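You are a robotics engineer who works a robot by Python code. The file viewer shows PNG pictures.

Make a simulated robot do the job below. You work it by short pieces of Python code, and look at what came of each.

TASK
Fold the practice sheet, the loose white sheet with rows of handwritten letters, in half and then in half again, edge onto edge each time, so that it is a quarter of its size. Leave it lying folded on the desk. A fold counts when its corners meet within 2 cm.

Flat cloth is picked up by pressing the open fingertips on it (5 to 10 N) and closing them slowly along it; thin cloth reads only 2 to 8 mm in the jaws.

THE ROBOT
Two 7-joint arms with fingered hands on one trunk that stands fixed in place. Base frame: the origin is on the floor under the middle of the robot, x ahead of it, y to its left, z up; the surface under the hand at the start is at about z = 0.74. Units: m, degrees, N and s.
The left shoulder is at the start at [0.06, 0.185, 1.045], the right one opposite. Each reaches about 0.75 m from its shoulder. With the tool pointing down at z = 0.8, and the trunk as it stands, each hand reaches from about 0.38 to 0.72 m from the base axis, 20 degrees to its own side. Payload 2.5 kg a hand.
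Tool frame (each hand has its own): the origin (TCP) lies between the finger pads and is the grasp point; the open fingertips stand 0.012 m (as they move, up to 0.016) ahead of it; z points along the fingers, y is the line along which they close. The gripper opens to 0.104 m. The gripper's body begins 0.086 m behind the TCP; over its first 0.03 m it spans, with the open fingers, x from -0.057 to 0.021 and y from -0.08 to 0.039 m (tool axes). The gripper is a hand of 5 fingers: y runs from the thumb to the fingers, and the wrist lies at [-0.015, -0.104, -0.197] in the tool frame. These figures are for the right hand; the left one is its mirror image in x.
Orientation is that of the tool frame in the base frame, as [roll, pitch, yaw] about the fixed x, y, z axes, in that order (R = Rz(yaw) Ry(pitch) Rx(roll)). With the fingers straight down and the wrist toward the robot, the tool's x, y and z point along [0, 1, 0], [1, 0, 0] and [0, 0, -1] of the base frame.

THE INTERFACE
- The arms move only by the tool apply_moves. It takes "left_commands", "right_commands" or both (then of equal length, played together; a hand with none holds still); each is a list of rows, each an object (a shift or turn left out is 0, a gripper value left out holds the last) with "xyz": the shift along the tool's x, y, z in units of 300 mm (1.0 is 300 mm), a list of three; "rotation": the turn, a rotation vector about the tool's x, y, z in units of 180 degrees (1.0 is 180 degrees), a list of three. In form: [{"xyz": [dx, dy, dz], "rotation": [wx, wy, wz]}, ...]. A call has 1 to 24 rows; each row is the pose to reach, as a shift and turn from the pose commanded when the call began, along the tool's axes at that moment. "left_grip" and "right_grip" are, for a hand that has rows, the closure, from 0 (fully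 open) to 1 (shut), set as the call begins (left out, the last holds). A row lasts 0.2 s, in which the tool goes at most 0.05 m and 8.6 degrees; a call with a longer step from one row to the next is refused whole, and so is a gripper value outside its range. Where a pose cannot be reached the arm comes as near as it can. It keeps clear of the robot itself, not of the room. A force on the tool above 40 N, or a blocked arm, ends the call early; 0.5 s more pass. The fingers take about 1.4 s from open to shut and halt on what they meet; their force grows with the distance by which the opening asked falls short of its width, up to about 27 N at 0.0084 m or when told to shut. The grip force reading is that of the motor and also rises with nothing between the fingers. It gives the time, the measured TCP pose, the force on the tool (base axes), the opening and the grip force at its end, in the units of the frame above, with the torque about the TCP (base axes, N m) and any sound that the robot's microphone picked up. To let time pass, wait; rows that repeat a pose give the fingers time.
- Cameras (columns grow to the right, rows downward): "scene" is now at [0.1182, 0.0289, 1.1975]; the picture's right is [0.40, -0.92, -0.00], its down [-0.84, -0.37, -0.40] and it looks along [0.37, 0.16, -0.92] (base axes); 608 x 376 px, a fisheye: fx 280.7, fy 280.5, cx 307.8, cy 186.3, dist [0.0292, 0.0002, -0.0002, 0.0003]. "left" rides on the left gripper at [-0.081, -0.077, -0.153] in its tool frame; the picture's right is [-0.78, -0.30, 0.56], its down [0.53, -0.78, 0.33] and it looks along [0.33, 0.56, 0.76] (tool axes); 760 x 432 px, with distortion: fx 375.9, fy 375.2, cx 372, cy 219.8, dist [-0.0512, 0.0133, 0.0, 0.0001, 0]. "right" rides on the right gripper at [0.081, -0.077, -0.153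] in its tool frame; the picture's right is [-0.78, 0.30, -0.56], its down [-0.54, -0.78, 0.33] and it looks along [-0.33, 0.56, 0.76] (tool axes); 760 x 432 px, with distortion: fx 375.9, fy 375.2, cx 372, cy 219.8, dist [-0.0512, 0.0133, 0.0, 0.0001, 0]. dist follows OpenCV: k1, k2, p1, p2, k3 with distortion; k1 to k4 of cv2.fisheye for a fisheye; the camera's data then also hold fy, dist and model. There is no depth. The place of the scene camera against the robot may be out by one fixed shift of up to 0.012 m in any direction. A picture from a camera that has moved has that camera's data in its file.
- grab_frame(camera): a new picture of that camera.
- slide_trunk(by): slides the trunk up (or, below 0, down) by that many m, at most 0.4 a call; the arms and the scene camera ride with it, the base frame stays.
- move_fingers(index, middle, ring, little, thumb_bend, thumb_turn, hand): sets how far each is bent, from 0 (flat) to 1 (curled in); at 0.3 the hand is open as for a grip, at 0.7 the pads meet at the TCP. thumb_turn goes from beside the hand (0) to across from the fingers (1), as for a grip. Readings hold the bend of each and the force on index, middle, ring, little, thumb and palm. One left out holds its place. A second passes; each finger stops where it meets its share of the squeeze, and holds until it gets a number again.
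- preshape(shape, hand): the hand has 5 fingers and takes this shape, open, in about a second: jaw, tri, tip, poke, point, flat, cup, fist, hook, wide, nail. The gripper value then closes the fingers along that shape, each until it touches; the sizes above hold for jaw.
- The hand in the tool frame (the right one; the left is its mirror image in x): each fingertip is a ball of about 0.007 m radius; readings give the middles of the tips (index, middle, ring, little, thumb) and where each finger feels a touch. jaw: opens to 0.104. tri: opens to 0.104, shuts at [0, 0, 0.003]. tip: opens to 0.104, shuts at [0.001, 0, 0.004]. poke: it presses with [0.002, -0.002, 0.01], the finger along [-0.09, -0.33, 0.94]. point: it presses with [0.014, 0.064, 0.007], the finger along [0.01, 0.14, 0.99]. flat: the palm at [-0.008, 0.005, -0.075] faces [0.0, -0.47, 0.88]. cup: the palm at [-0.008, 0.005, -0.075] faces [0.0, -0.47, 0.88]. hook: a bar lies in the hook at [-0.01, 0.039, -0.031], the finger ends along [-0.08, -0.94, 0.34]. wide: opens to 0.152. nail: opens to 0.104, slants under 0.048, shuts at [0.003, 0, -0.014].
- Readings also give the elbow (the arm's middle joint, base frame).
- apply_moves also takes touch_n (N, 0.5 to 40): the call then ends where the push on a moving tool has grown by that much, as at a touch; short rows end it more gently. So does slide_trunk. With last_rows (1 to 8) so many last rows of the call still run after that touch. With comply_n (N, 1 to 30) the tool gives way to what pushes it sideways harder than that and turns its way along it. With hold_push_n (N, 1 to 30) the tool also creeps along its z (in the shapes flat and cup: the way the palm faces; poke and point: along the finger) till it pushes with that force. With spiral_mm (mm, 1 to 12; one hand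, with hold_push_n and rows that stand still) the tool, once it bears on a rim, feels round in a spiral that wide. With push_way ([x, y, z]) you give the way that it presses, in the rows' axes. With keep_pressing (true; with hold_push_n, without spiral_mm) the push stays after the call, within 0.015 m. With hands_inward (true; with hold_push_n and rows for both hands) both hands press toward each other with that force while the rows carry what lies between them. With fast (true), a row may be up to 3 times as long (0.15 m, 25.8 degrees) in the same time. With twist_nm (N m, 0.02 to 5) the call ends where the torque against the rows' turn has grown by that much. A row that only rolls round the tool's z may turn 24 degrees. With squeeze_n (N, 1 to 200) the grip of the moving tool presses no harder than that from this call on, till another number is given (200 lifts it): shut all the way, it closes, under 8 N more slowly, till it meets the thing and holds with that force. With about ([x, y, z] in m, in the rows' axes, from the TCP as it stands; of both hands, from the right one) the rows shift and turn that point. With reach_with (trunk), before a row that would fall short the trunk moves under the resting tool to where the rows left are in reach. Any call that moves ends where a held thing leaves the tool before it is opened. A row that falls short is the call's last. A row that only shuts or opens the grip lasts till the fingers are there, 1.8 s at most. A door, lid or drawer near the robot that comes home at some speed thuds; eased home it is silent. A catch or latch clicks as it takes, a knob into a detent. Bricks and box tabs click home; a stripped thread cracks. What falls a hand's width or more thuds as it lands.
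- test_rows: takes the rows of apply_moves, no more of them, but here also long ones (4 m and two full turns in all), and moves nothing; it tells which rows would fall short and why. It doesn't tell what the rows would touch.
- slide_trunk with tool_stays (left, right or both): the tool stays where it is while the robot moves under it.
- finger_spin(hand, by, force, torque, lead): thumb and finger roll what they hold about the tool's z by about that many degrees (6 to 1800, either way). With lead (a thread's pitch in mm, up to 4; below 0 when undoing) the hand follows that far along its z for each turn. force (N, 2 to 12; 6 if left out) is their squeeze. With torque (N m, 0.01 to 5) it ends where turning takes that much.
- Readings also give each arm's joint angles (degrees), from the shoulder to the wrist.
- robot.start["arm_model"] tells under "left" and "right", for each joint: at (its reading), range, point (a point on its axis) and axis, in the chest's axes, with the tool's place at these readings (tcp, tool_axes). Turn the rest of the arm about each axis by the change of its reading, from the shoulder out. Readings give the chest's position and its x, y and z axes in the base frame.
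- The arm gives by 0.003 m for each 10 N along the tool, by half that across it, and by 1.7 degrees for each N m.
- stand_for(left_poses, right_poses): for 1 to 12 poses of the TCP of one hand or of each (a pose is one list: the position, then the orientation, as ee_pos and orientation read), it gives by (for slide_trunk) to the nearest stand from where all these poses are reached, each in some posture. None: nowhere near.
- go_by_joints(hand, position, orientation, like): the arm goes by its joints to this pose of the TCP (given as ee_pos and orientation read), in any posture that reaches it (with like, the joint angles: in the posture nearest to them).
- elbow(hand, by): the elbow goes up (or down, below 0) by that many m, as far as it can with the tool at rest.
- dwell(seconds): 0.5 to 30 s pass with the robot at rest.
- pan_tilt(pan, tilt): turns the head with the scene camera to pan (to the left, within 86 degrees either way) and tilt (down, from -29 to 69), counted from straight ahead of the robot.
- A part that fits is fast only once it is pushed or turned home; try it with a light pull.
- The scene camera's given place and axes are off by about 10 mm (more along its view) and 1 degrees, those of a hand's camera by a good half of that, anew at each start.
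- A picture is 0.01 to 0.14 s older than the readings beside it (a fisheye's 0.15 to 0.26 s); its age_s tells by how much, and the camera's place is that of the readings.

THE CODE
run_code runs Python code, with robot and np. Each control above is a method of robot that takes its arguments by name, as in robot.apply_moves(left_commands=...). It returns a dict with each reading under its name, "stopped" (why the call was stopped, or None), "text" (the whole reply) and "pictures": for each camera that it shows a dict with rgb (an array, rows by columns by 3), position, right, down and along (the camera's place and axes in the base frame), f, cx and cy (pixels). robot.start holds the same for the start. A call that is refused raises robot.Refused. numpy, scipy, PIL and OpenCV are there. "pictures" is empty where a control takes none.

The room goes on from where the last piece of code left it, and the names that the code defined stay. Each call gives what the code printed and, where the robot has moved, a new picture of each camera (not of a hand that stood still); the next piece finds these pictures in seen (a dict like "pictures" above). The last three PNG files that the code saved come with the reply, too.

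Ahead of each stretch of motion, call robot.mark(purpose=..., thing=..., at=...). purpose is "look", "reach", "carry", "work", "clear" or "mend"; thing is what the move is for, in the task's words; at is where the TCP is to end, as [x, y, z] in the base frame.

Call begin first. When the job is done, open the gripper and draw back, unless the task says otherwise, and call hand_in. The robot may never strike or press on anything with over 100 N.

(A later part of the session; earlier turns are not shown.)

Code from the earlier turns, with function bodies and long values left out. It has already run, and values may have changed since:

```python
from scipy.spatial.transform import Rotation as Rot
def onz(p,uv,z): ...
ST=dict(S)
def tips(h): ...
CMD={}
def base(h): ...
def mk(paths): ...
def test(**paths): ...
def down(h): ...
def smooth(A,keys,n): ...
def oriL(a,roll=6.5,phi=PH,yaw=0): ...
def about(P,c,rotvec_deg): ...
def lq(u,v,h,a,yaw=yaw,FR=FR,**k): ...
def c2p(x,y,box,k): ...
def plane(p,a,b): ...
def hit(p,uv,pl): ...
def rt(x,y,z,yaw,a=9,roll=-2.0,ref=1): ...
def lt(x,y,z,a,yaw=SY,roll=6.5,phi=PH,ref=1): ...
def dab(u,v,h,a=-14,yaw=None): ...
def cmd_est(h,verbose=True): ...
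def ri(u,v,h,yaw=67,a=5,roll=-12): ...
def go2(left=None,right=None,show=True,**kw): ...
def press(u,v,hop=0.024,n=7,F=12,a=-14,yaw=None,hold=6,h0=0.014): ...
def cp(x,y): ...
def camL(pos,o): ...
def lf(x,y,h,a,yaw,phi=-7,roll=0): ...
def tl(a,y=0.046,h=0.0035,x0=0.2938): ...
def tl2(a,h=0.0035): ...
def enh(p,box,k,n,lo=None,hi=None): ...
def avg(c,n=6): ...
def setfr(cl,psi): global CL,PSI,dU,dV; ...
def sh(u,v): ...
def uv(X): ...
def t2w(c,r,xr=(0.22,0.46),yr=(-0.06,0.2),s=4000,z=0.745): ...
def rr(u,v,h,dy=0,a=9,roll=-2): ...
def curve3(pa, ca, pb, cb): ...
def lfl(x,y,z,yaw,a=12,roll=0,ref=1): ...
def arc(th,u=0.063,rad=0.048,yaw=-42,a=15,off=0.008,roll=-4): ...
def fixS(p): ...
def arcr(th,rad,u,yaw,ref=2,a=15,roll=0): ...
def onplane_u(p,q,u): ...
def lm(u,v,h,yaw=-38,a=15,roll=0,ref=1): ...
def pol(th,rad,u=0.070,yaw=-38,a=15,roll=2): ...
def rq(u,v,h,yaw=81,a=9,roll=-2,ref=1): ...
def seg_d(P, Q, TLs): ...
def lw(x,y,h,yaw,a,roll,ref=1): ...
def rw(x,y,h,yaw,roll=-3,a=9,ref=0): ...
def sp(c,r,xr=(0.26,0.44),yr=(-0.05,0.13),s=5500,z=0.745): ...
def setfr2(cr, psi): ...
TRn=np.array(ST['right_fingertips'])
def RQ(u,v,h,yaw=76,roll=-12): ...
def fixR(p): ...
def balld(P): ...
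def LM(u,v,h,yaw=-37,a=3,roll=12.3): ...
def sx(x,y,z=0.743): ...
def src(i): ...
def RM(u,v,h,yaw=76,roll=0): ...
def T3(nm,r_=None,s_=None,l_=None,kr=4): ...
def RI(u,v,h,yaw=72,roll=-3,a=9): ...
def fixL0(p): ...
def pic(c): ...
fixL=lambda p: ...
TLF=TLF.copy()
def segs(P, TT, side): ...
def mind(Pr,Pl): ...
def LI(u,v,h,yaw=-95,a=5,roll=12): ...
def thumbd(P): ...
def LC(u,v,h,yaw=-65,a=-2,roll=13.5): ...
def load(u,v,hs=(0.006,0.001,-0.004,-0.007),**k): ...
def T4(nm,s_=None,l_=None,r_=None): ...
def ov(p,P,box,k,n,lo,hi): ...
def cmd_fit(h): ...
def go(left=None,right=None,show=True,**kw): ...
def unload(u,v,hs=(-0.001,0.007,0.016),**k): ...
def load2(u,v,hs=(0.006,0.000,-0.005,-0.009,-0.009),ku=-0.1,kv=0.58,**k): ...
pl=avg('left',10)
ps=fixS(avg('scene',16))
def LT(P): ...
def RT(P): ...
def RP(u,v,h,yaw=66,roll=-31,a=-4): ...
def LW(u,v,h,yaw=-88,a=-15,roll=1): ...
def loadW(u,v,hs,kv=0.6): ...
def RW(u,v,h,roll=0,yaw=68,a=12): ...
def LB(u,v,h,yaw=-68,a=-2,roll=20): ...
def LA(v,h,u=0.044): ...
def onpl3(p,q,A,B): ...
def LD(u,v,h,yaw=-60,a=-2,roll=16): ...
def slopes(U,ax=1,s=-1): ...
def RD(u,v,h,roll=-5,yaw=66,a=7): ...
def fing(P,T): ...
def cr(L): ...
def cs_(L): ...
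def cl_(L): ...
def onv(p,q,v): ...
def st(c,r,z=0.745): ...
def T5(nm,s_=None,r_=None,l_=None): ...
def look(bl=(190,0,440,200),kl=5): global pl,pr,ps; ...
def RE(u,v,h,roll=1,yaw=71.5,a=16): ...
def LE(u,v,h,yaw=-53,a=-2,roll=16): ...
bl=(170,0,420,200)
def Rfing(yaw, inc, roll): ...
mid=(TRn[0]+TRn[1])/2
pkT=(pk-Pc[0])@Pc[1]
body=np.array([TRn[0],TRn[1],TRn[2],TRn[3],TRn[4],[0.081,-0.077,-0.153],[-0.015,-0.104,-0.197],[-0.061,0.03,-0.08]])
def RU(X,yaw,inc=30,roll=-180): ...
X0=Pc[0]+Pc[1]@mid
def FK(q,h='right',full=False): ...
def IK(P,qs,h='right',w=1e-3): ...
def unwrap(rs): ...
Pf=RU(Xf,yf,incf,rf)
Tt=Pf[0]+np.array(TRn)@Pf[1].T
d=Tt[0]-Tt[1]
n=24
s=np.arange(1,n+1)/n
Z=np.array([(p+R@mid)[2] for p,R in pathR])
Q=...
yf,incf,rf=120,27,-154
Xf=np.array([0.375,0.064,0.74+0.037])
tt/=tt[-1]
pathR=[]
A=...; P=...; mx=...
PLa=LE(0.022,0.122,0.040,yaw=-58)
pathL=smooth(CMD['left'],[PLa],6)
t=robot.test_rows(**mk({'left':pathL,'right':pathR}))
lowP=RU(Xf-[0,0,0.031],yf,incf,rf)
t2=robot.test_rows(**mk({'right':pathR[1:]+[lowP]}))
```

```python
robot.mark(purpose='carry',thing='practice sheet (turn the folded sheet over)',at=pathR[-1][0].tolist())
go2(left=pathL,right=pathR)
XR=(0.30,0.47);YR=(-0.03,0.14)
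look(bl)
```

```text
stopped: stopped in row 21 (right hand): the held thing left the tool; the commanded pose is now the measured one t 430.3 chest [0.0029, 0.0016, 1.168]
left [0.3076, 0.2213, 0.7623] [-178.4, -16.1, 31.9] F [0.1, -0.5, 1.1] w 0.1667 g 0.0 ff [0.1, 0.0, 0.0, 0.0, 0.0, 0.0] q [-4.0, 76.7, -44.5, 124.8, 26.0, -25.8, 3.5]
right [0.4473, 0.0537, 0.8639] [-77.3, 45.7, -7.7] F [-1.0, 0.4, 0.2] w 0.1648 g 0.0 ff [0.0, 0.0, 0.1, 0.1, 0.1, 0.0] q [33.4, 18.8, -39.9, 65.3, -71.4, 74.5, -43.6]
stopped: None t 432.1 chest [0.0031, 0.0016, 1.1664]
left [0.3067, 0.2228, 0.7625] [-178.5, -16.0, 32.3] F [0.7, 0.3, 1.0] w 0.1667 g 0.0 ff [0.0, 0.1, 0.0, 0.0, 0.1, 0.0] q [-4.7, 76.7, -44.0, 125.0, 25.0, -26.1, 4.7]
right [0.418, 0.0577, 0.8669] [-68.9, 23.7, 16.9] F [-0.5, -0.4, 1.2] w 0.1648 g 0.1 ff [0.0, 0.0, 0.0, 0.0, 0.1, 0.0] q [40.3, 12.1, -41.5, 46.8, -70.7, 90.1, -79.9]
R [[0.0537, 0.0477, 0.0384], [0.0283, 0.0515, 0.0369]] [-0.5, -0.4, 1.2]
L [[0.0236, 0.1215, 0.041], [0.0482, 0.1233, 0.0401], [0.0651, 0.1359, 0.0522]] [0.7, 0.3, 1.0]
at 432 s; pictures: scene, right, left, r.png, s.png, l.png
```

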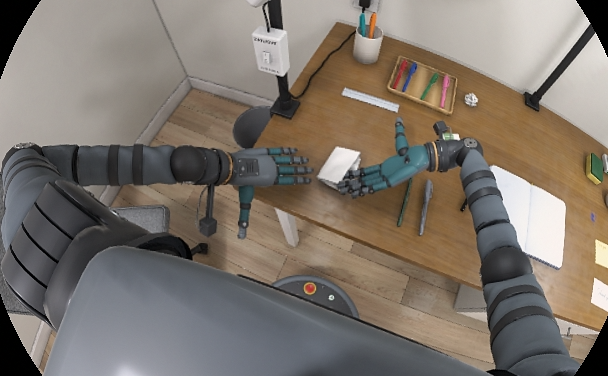

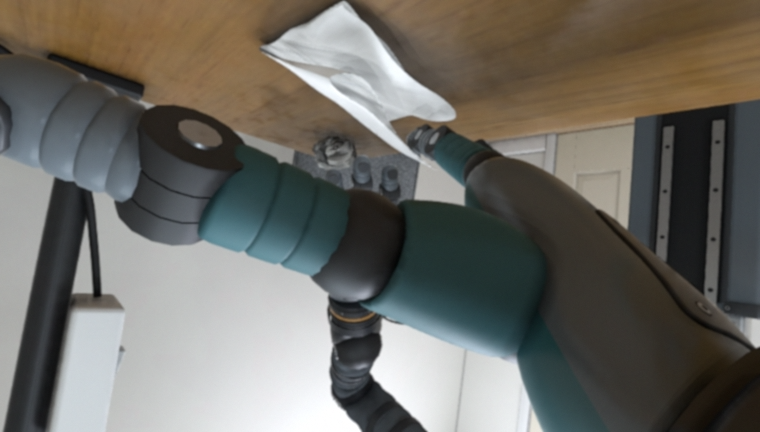

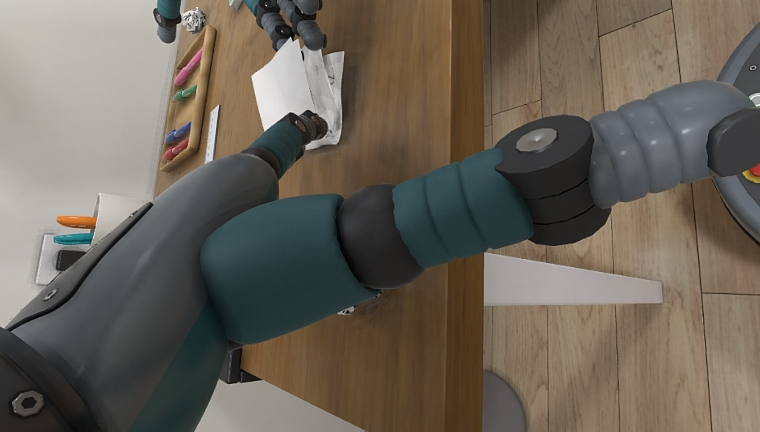

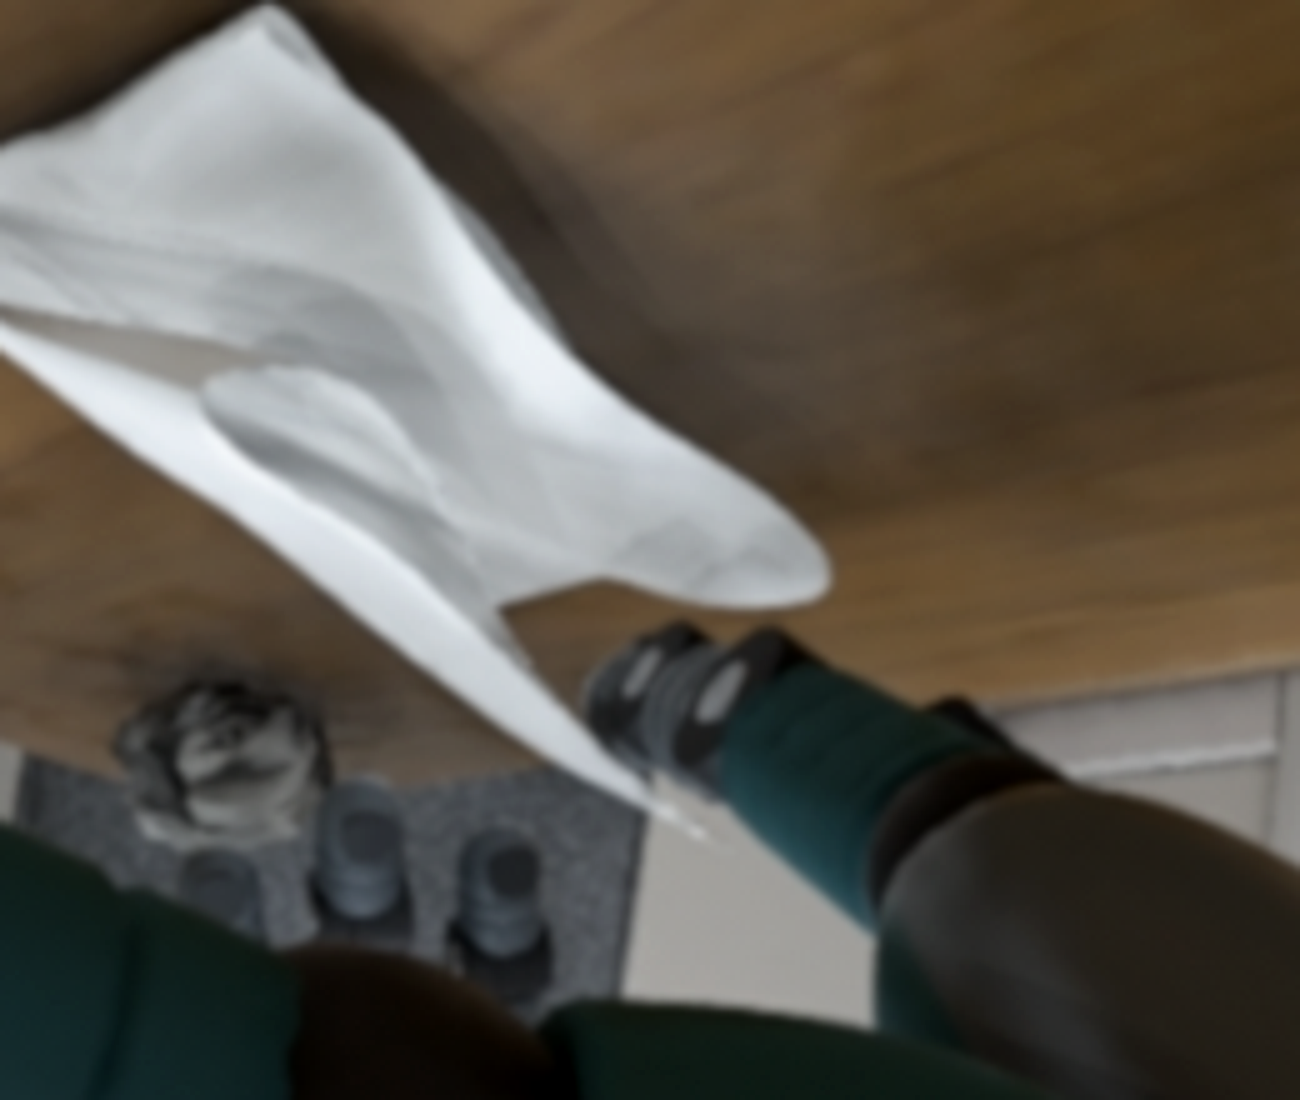

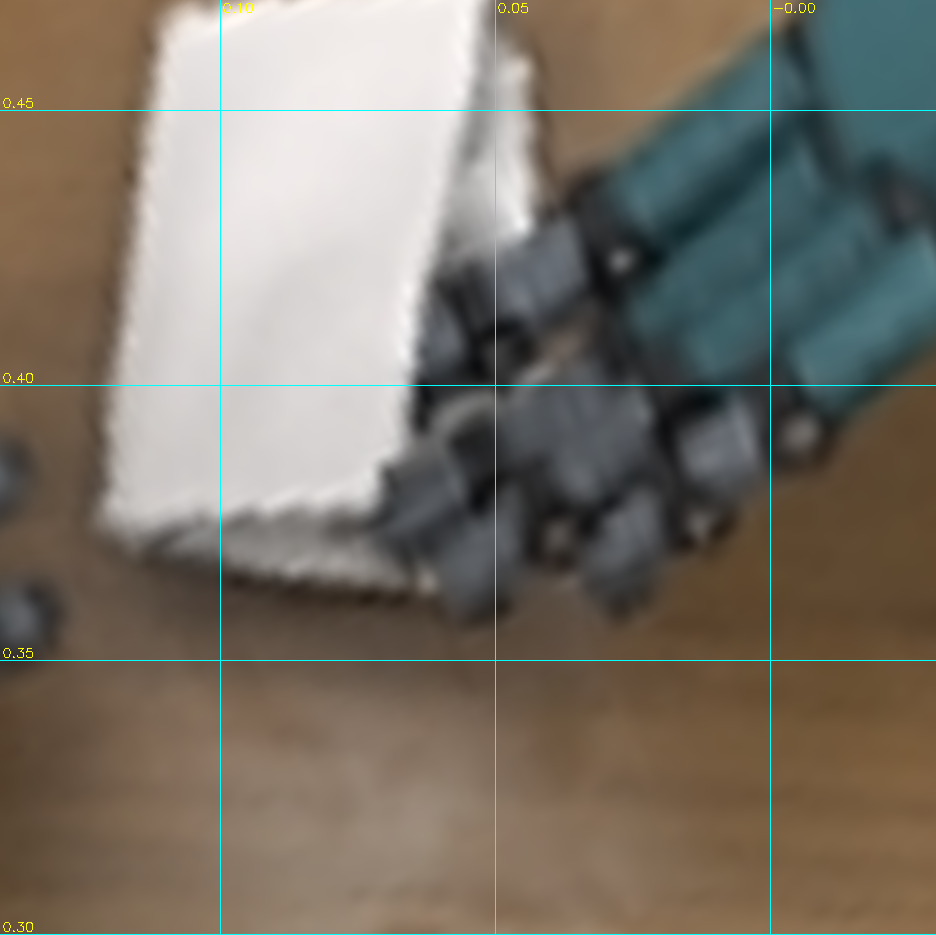

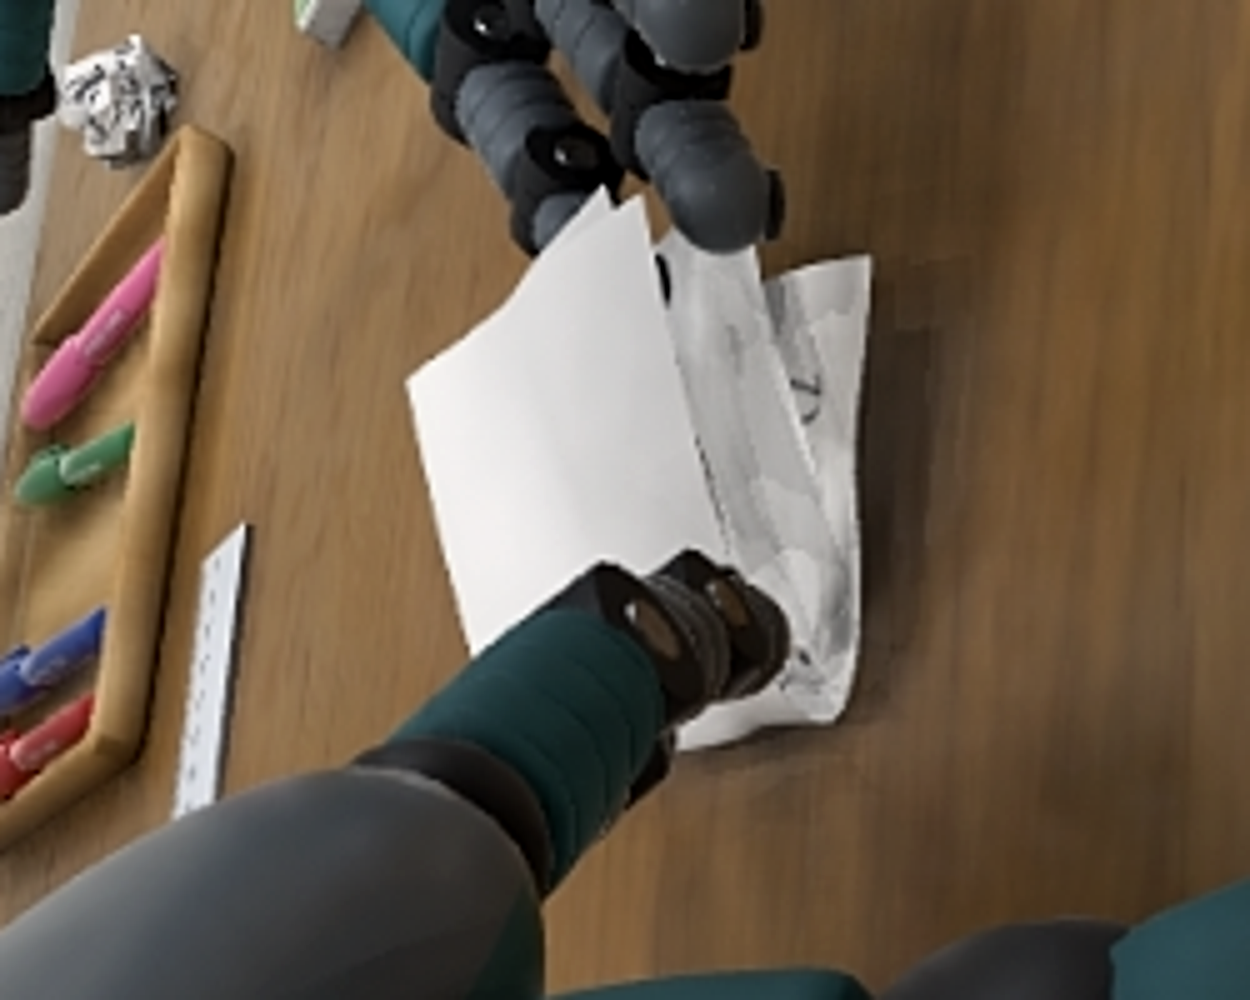

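```python
XR=(0.335,0.505);YR=(-0.015,0.155);bR2=(240,0,500,200);bl=(190,0,400,180)
look(bl)
print(np.round(tips('right'),4),np.round(tips('left'),4))
```

```text
R [[0.0537, 0.0477, 0.0384], [0.0283, 0.0515, 0.0369]] [-0.5, -0.4, 1.2]
L [[0.0236, 0.1215, 0.041], [0.0482, 0.1233, 0.0401], [0.0651, 0.1359, 0.0522]] [0.7, 0.3, 1.0]
[[ 0.3879  0.0644  0.7784]
 [ 0.3623  0.0632  0.7769]
 [ 0.3488  0.0517  0.7916]
 [ 0.3414  0.0288  0.8128]
 [ 0.5439 -0.0063  0.8318]] [[0.3441 0.131  0.781 ]
 [0.3679 0.1376 0.7801]
 [0.382  0.1532 0.7922]
 [0.3847 0.1807 0.8114]
 [0.1759 0.1921 0.8165]]
at 432 s; pictures: r.png, s.png, l.png
```

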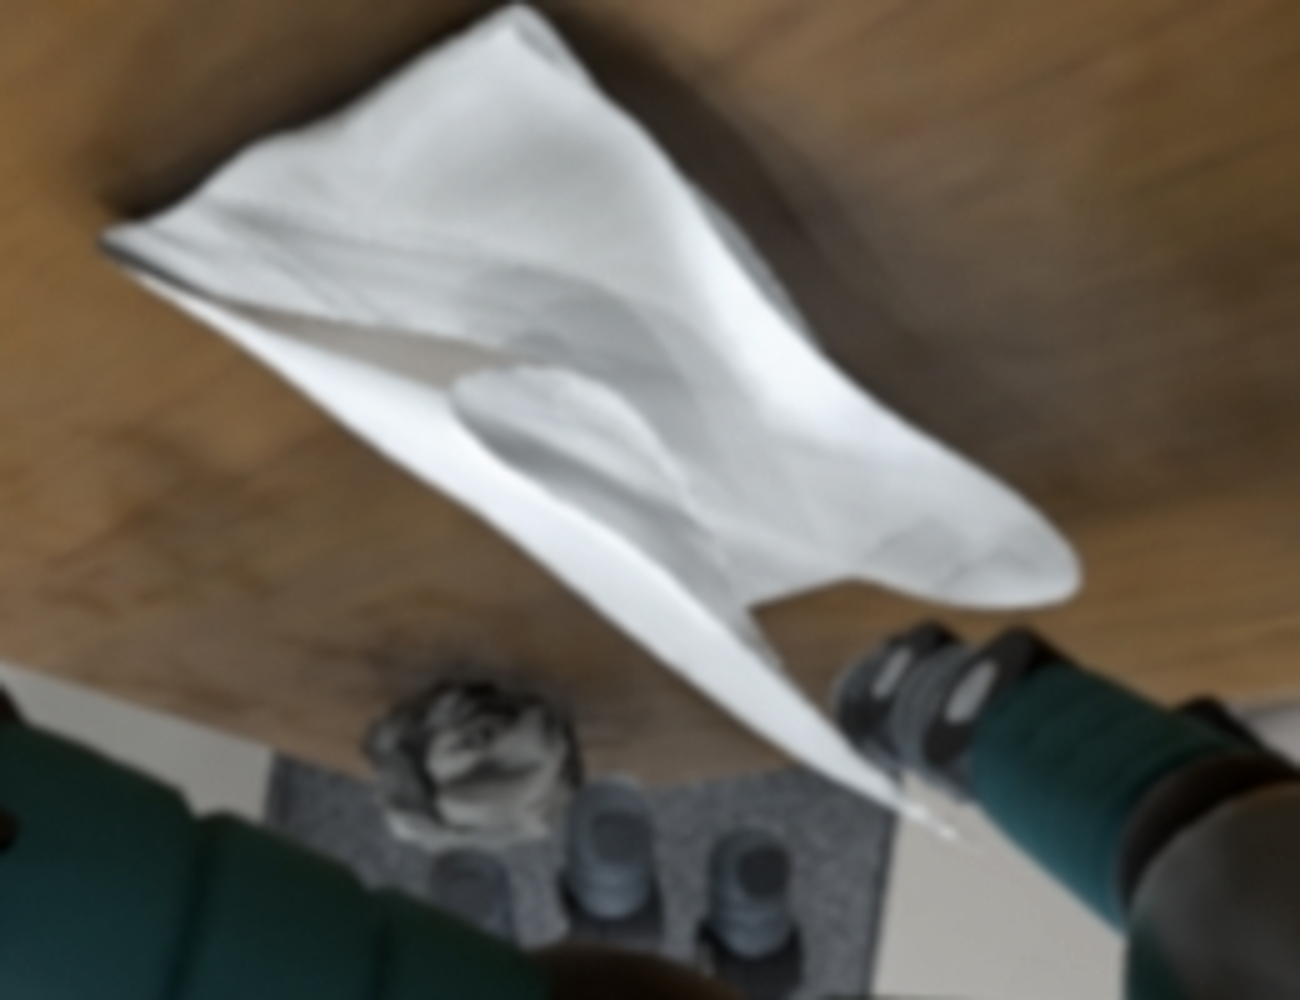

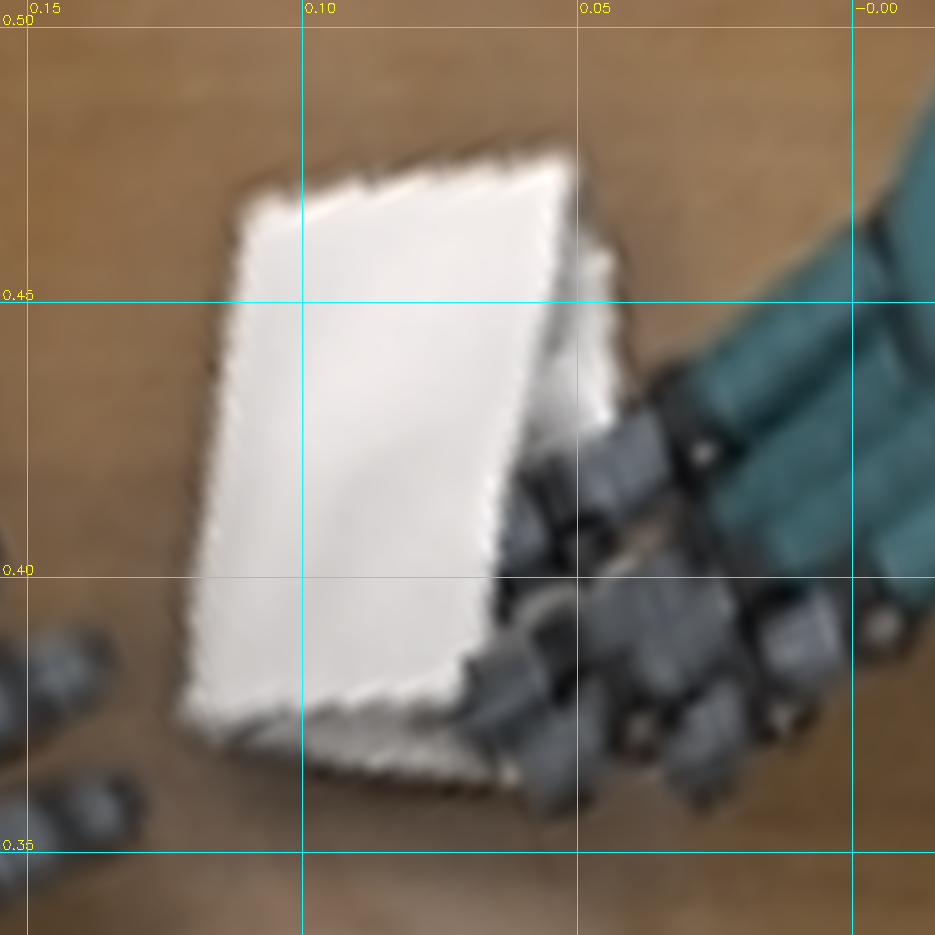

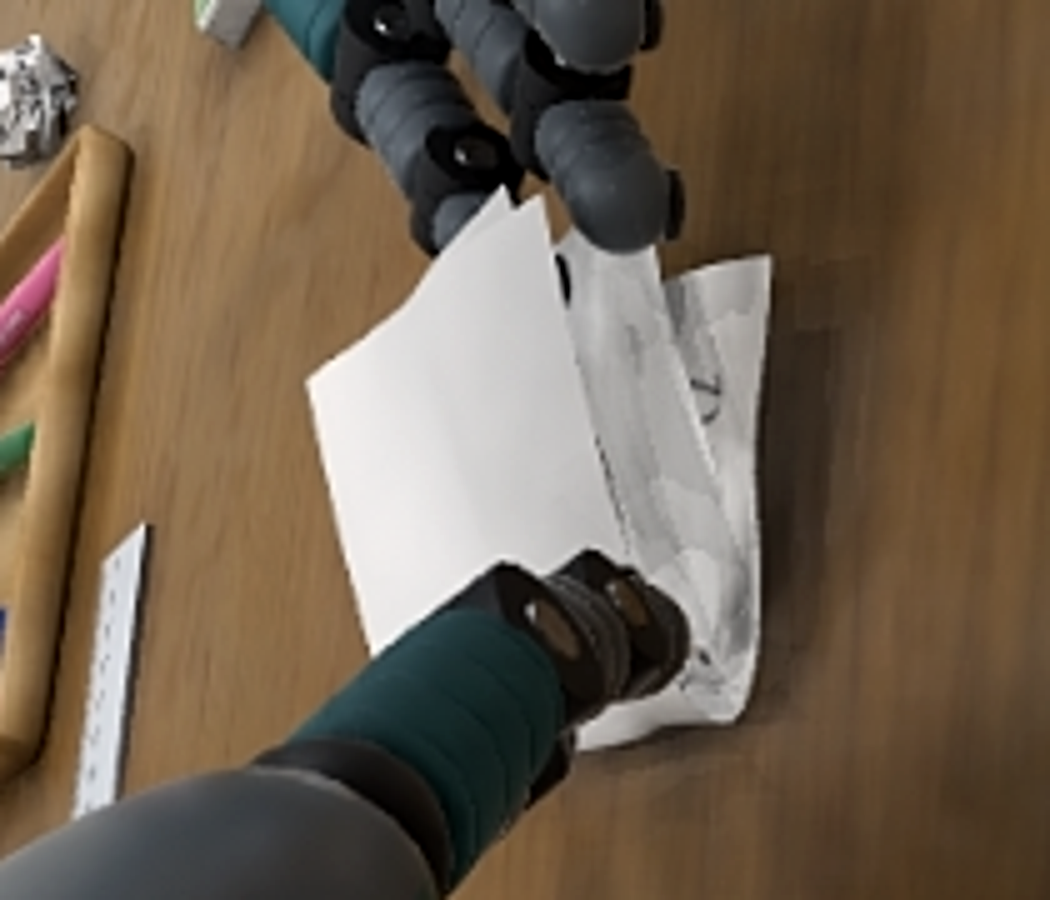

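```python
setfr2(np.array([0.363,0.045]),-6)
F1=T4('fold far',s_=(245,210),r_=(100,242))
CRt=T4('CR top',s_=(570,155),r_=(455,395),l_=(308,382))
CLb=T4('CL bot',s_=(612,250),r_=(520,5))
F0=T4('fold near',s_=(200,738),l_=(738,720))
LLb=T4('LL',s_=(520,785),l_=(770,256))
a=T4('LR?',l_=(540,195),r_=(950,835));a=T4('UR?',l_=(505,188),r_=(950,835))
a=T4('UL?',l_=(650,240),r_=(1080,580))
for nm,px in(('LL',(770,256)),('F0',(738,720)),('fold',(580,750))):
    print(nm,[np.round(uv(onz(pl,c2p(*px,bl,5),0.74+h))[0],4).tolist() for h in(0,0.005,0.01)])
print(np.round(uv(tips('right')),4),np.round(uv(tips('left')),4))
```

```text
fold far [ 0.0998  0.0772 -0.0002] [array([-0. , -0.1]), array([ 0.6, -0.2])]
CR top [0.0966 0.0142 0.0354] [array([ 0.9, -0.7]), array([3.7, 2.1]), array([1.4, 5.8])]
CL bot [ 0.1     0.0098 -0.0009] [array([-0.1, -0.2]), array([ 1.3, -0.4])]
fold near [0.002  0.076  0.0034] [array([-0.3, -0.8]), array([ 2. , -1.9])]
LL [-0.0058  0.0149  0.015 ] [array([-0.1, -0.4]), array([ 1. , -0.9])]
LR? [0.0043 0.02   0.0462] [array([-1.2,  2.5]), array([2.9, 0.1])]
UR? [0.0105 0.0168 0.0482] [array([-0.6,  1.3]), array([1.6, 0. ])]
UL? [0.0173 0.0038 0.0206] [array([ 2. , -4.8]), array([-6.4, -0.4])]
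LL [[0.0188, -0.0003, 0.0], [0.0109, 0.0049, 0.005], [0.0031, 0.01, 0.01]]
F0 [[0.0093, 0.0753, 0.0], [0.0017, 0.0779, 0.005], [-0.0058, 0.0805, 0.01]]
fold [[0.0539, 0.0737, 0.0], [0.0449, 0.0764, 0.005], [0.0358, 0.0791, 0.01]]
[[ 0.0228  0.0219  0.0384]
 [-0.0026  0.018   0.0369]
 [-0.0149  0.0052  0.0516]
 [-0.0198 -0.0184  0.0728]
 [ 0.1853 -0.0321  0.0918]] [[-0.0278  0.0836  0.041 ]
 [-0.0048  0.0926  0.0401]
 [ 0.0076  0.1096  0.0522]
 [ 0.0073  0.1372  0.0714]
 [-0.2015  0.1267  0.0765]]
at 432 s; pictures: none, as the robot has not moved
```

```python
BALL=np.array([0.34,0.213,0.762])
def palmd(P):
    # gap between the ball (r 0.023) and a rough left palm / thumb root / finger roots
    c=np.array([0.008,0.005,-0.075]);e=np.array([0,0.88,0.47])
    pts=np.array([c+s*e+[x,0,0] for s in np.linspace(-0.06,0.04,8) for x in np.linspace(-0.035,0.04,6)])
    d1=np.linalg.norm(pts@P[1].T+P[0]-BALL,axis=1).min()-0.023
    th=np.linspace(TLF[4],np.array([-0.025,-0.02,-0.095]),12);rr=np.linspace(0.009,0.02,12)
    d2=(np.linalg.norm(th@P[1].T+P[0]-BALL,axis=1)-rr).min()-0.023
    return np.round([d1,d2],3)
for u in(0.02,0.04,0.07):
    for yaw,a,roll in((-58,-2,16),(-70,-2,16),(-70,-8,19),(-45,-2,16)):
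        P=LE(u,0.085,0.0075,yaw,a,roll);print(u,yaw,a,balld(P),thumbd(P),palmd(P),np.round(LT(P)[1],4))
from scipy.optimize import brentq
def RV(u,v,h,yaw=111,inc=19,dh=0):
    # palm up; reference = index tip; the middle tip dh higher
    f=lambda r:(Rfing(yaw,inc,r)@(TRn[1]-TRn[0]))[2]-dh
    R=Rfing(yaw,inc,brentq(f,-200,-110));return (np.r_[sh(u,v),0.74+h]-R@TRn[0],R)
for inc in(15,19,23):
    P=RV(0.048,0.057,0.007,111,inc);print(inc,np.round(RT(P),4).tolist(),np.round(P[0]+body[5:]@P[1].T,3).tolist(),robot.test_rows(**mk({'right':[P]}))['text'].split('\n')[0])
TRn_now=np.array(ST['right_fingertips']);print(TRn_now-TRn)
```

```text
0.02 -58 -2 0.076 0.066 [0.018 0.022] [0.0455 0.091  0.0084]
0.02 -70 -2 0.087 0.057 [0.011 0.014] [0.0462 0.0855 0.0084]
0.02 -70 -8 0.092 0.066 [0.02  0.023] [0.0462 0.0862 0.0086]
0.02 -45 -2 0.065 0.082 [0.021 0.036] [0.0435 0.0965 0.0084]
0.04 -58 -2 0.089 0.057 [0.02  0.013] [0.0655 0.091  0.0084]
0.04 -70 -2 0.102 0.05 [0.015 0.009] [0.0662 0.0855 0.0084]
0.04 -70 -8 0.106 0.059 [0.024 0.018] [0.0662 0.0862 0.0086]
0.04 -45 -2 0.078 0.071 [0.026 0.026] [0.0635 0.0965 0.0084]
0.07 -58 -2 0.11 0.05 [0.027 0.009] [0.0955 0.091  0.0084]
0.07 -70 -2 0.125 0.039 [0.032 0.002] [0.0962 0.0855 0.0084]
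0.07 -70 -8 0.128 0.048 [0.038 0.011] [0.0962 0.0862 0.0086]
0.07 -45 -2 0.097 0.064 [0.033 0.02 ] [0.0935 0.0965 0.0084]
15 [[0.048, 0.057, 0.007], [0.0218, 0.0579, 0.007], [0.0089, 0.0422, 0.0189], [0.0015, 0.0155, 0.035], [0.2035, -0.0268, 0.0383]] [[0.554, -0.08, 0.778], [0.48, -0.154, 0.81], [0.379, -0.001, 0.787]] right hand would fall short: row 1 (row 1: the arm is stretched; short by 0.02 m and 6.0 degrees; the last pose is in reach with the trunk moved by -0.15 m; with reach_with the robot looks for a place from which the rows are in reach)
19 [[0.048, 0.057, 0.007], [0.0218, 0.0582, 0.007], [0.0087, 0.0437, 0.0201], [0.0011, 0.0184, 0.0383], [0.2026, -0.0259, 0.0444]] [[0.552, -0.079, 0.791], [0.478, -0.149, 0.828], [0.378, 0.003, 0.796]] right hand would fall short: row 1 (row 1: the arm is stretched; short by 0.011 m and 3.0 degrees; the last pose is in reach with the trunk moved by -0.1 m; with reach_with the robot looks for a place from which the rows are in reach)
23 [[0.048, 0.057, 0.007], [0.0219, 0.0586, 0.007], [0.0086, 0.0454, 0.0213], [0.0007, 0.0218, 0.0415], [0.2015, -0.025, 0.0504]] [[0.55, -0.077, 0.803], [0.475, -0.142, 0.847], [0.378, 0.007, 0.803]] every row is in reach
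[[-0.0004 -0.0007  0.0008]
 [-0.0001 -0.0008 -0.0007]
 [-0.0001 -0.0002  0.0006]
 [ 0.      0.      0.    ]
 [ 0.      0.      0.    ]]
at 432 s; pictures: scene
```

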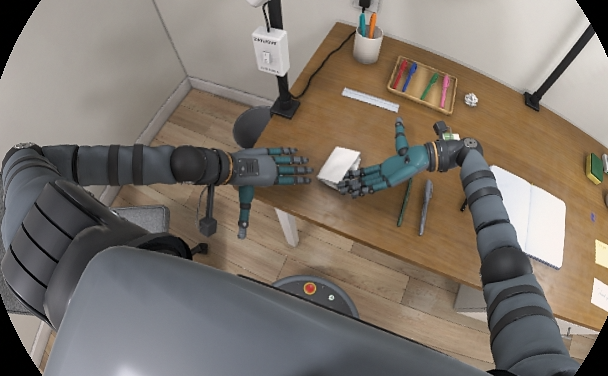

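```python
PLb=LE(0.036,0.0865,0.0082,-60,-5,17.5);print(palmd(PLb),np.round(LT(PLb)[:2],4))
kL=[LE(0.015,0.097,0.022,-59,-4,17),PLb]
PR1=RV(0.050,0.036,0.0175,111,24)
kR=[RV(0.031,0.024,0.027,117,26,-0.001),PR1]
pL=smooth(CMD['left'],kL,6);pR=smooth(CMD['right'],kR,9)
print([palmd(P).min() for P in pL]);test(left=pL,right=pR)
robot.mark(purpose='reach',thing='practice sheet (inside of the second fold)',at=PR1[0].tolist())
go2(left=pL,right=pR);look(bl)
```

```text
[0.023 0.019] [[0.036  0.0865 0.0082]
 [0.0616 0.0919 0.0092]]
[np.float64(0.037), np.float64(0.031), np.float64(0.027), np.float64(0.024), np.float64(0.023), np.float64(0.019)]
every row is in reach
left fingertips at the last pose, as now bent (base frame): [[0.409, 0.127, 0.749], [0.433, 0.131, 0.748], [0.446, 0.147, 0.761], [0.45, 0.173, 0.782], [0.242, 0.188, 0.789]]
right fingertips at the last pose, as now bent (base frame): [[0.416, 0.075, 0.758], [0.391, 0.078, 0.757], [0.376, 0.069, 0.772], [0.365, 0.046, 0.793], [0.561, -0.022, 0.802]]
stopped: None t 434.6 chest [0.0035, 0.0016, 1.1664]
left [0.3737, 0.218, 0.7351] [-175.5, -17.3, 30.0] F [-0.9, 0.3, 0.2] w 0.1668 g 0.1 ff [0.0, 0.0, 0.0, 0.0, 0.1, 0.0] q [13.9, 63.4, -52.1, 109.8, 41.9, -33.1, -16.3]
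right [0.4474, 0.0605, 0.8452] [-66.2, 25.0, 8.7] F [0.3, -1.0, -0.1] w 0.1648 g 0.1 ff [0.1, 0.0, 0.0, 0.1, 0.0, 0.0] q [40.1, 8.8, -38.9, 36.8, -69.0, 84.8, -84.5]
R [[0.0498, 0.0358, 0.0181], [0.0241, 0.0362, 0.0174]] [0.3, -1.0, -0.1]
L [[0.0373, 0.0838, 0.0083], [0.0605, 0.0923, 0.0076], [0.0735, 0.1083, 0.0205]] [-0.9, 0.3, 0.2]
at 435 s; pictures: scene, right, left, r.png, s.png, l.png
```

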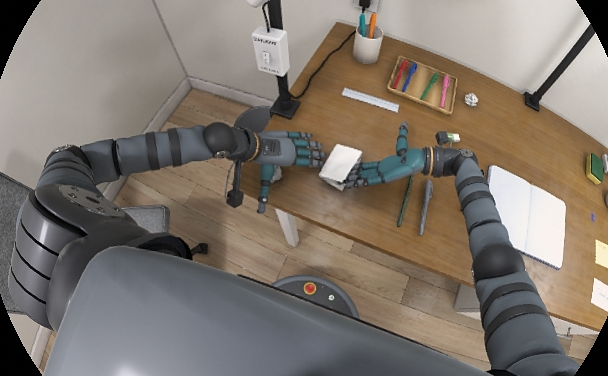

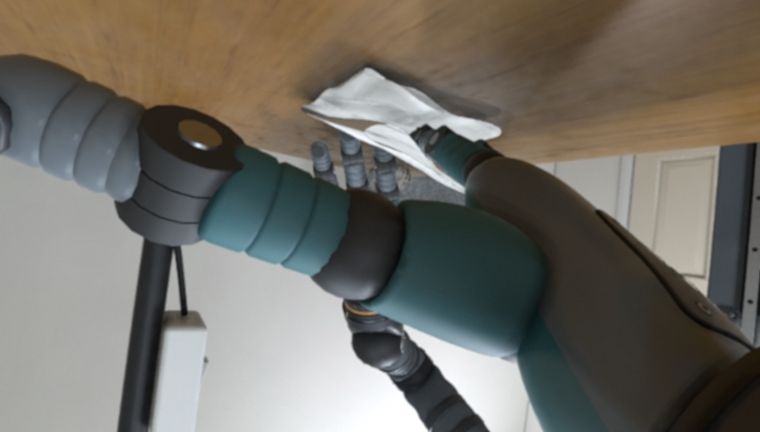

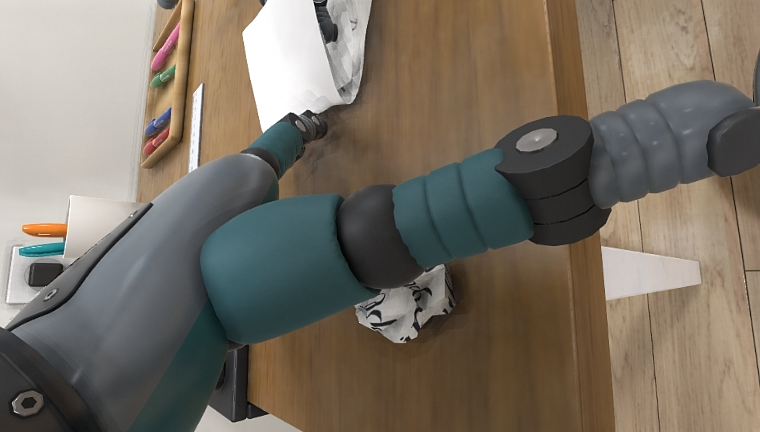

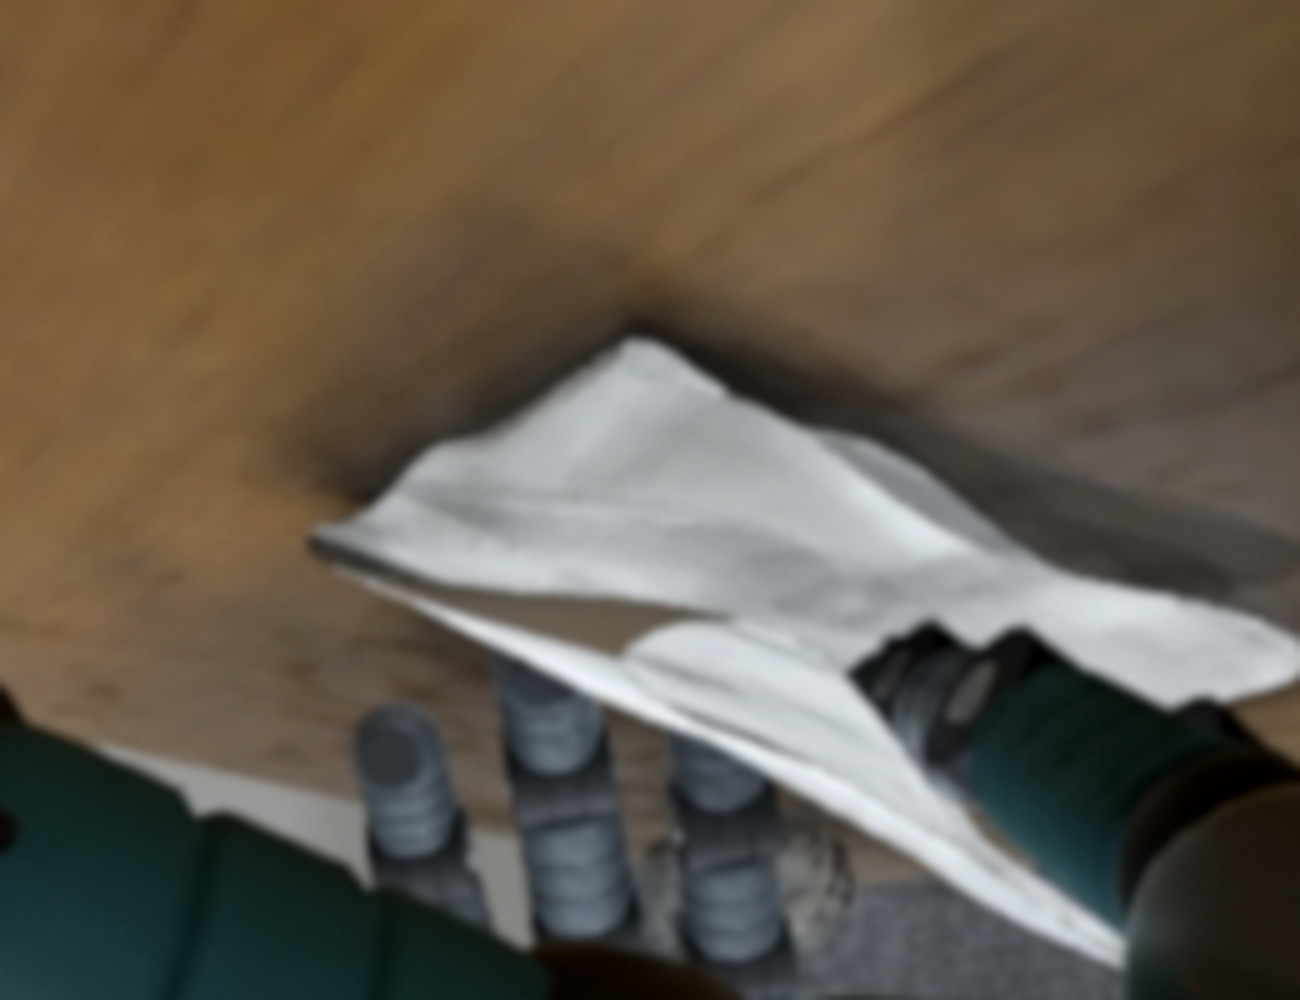

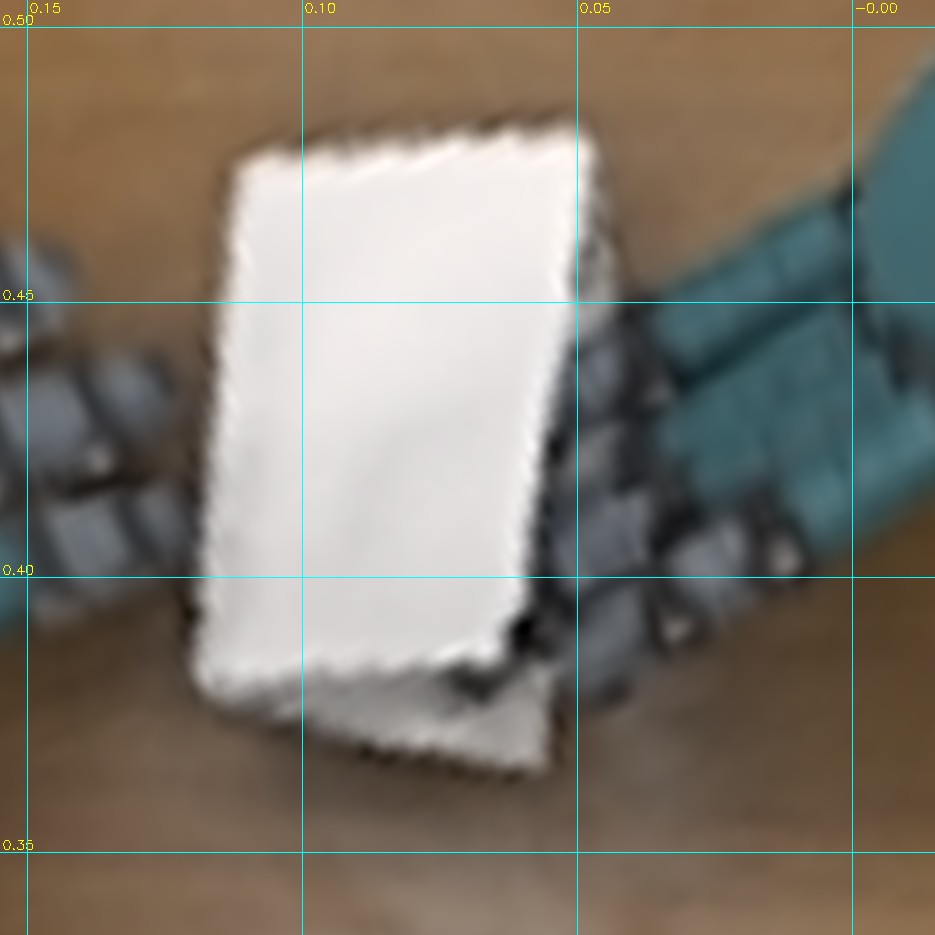

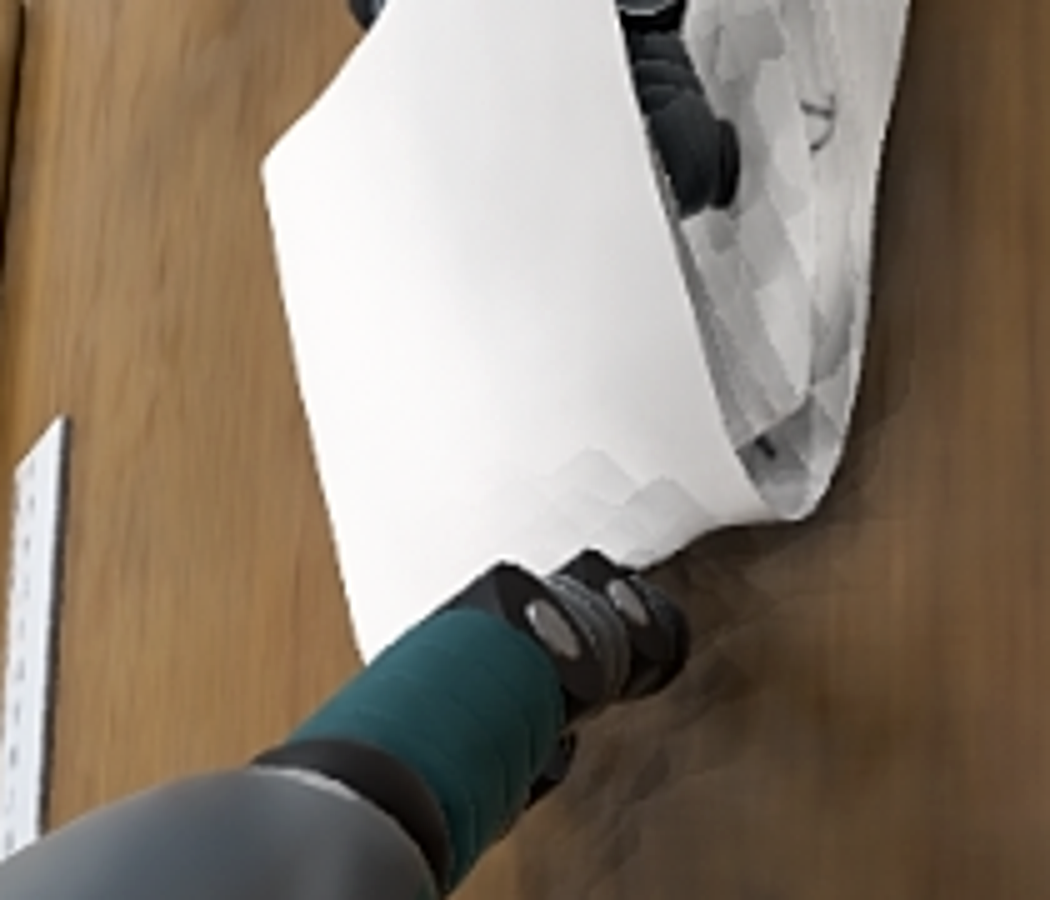

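```python
F1=T4('fold far',s_=(238,162),r_=(312,540))
CRt=T4('CR top',s_=(592,130),r_=(628,655),l_=(263,167))
CLb=T4('CL bot',s_=(618,235),r_=(640,338))
F0=T4('fold near',s_=(203,688),l_=(805,517))
print([np.round(uv(onz(ps,st(548,772),0.74+h))[0],4).tolist() for h in(0,0.005,0.01)])
bl=(190,0,400,180)
enh(pl,(240,0,400,140),7,'l.png',0,200)
```

```text
fold far [0.1051 0.078  0.0037] [array([0. , 0.2]), array([-0.9,  0.4])]
CR top [0.1036 0.0113 0.0303] [array([ 0.7, -0.4]), array([3.7, 3. ]), array([1.6, 4.7])]
CL bot [ 0.1054  0.0106 -0.0018] [array([-0.3, -1.1]), array([ 5.8, -2.2])]
fold near [0.0098 0.075  0.0048] [array([-0.1, -0.3]), array([ 1. , -0.9])]
[[0.0027, 0.0109, 0.0], [0.0006, 0.0105, 0.005], [-0.0015, 0.01, 0.01]]
at 435 s; pictures: l.png
```

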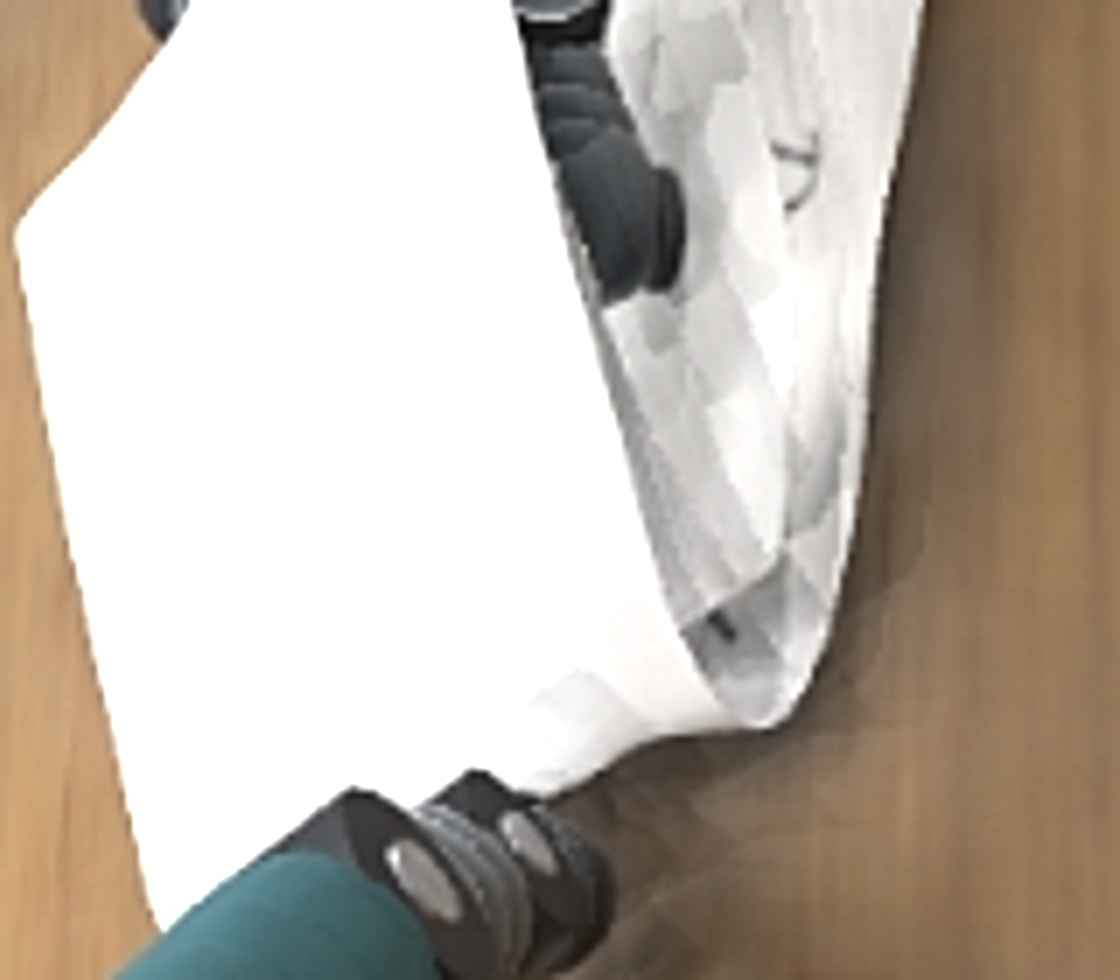

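```python
PR2=RV(0.054,0.0585,0.0095,111,24)
pR=smooth(CMD['right'],[RV(0.053,0.048,0.013,111,24),PR2],6)
test(right=pR)
robot.mark(purpose='reach',thing='practice sheet (inside of the second fold)',at=PR2[0].tolist())
go2(left=[PLb]*6,right=pR);look(bl)
```

```text
every row is in reach
right fingertips at the last pose, as now bent (base frame): [[0.423, 0.097, 0.75], [0.397, 0.1, 0.749], [0.382, 0.09, 0.764], [0.371, 0.067, 0.785], [0.567, 0.0, 0.794]]
stopped: None t 436.1 chest [0.003, 0.0027, 1.168]
left [0.3738, 0.2183, 0.735] [-175.5, -17.2, 30.2] F [0.0, 0.3, -0.2] w 0.1667 g 0.0 ff [0.0, 0.0, 0.0, 0.0, 0.0, 0.0] q [13.9, 63.4, -52.1, 109.8, 41.8, -33.2, -16.2]
right [0.4545, 0.0825, 0.837] [-66.2, 25.0, 8.6] F [0.5, -1.0, 0.1] w 0.1648 g 0.1 ff [0.0, 0.0, 0.1, 0.0, 0.0, 0.0] q [44.4, 2.6, -39.5, 24.4, -69.4, 85.0, -89.9]
R [[0.0546, 0.0585, 0.0099], [0.0289, 0.0589, 0.0092]] [0.5, -1.0, 0.1]
L [[0.0377, 0.0843, 0.0082], [0.0609, 0.0928, 0.0075], [0.0738, 0.1089, 0.0203]] [0.0, 0.3, -0.2]
at 436 s; pictures: scene, right, r.png, s.png, l.png
```

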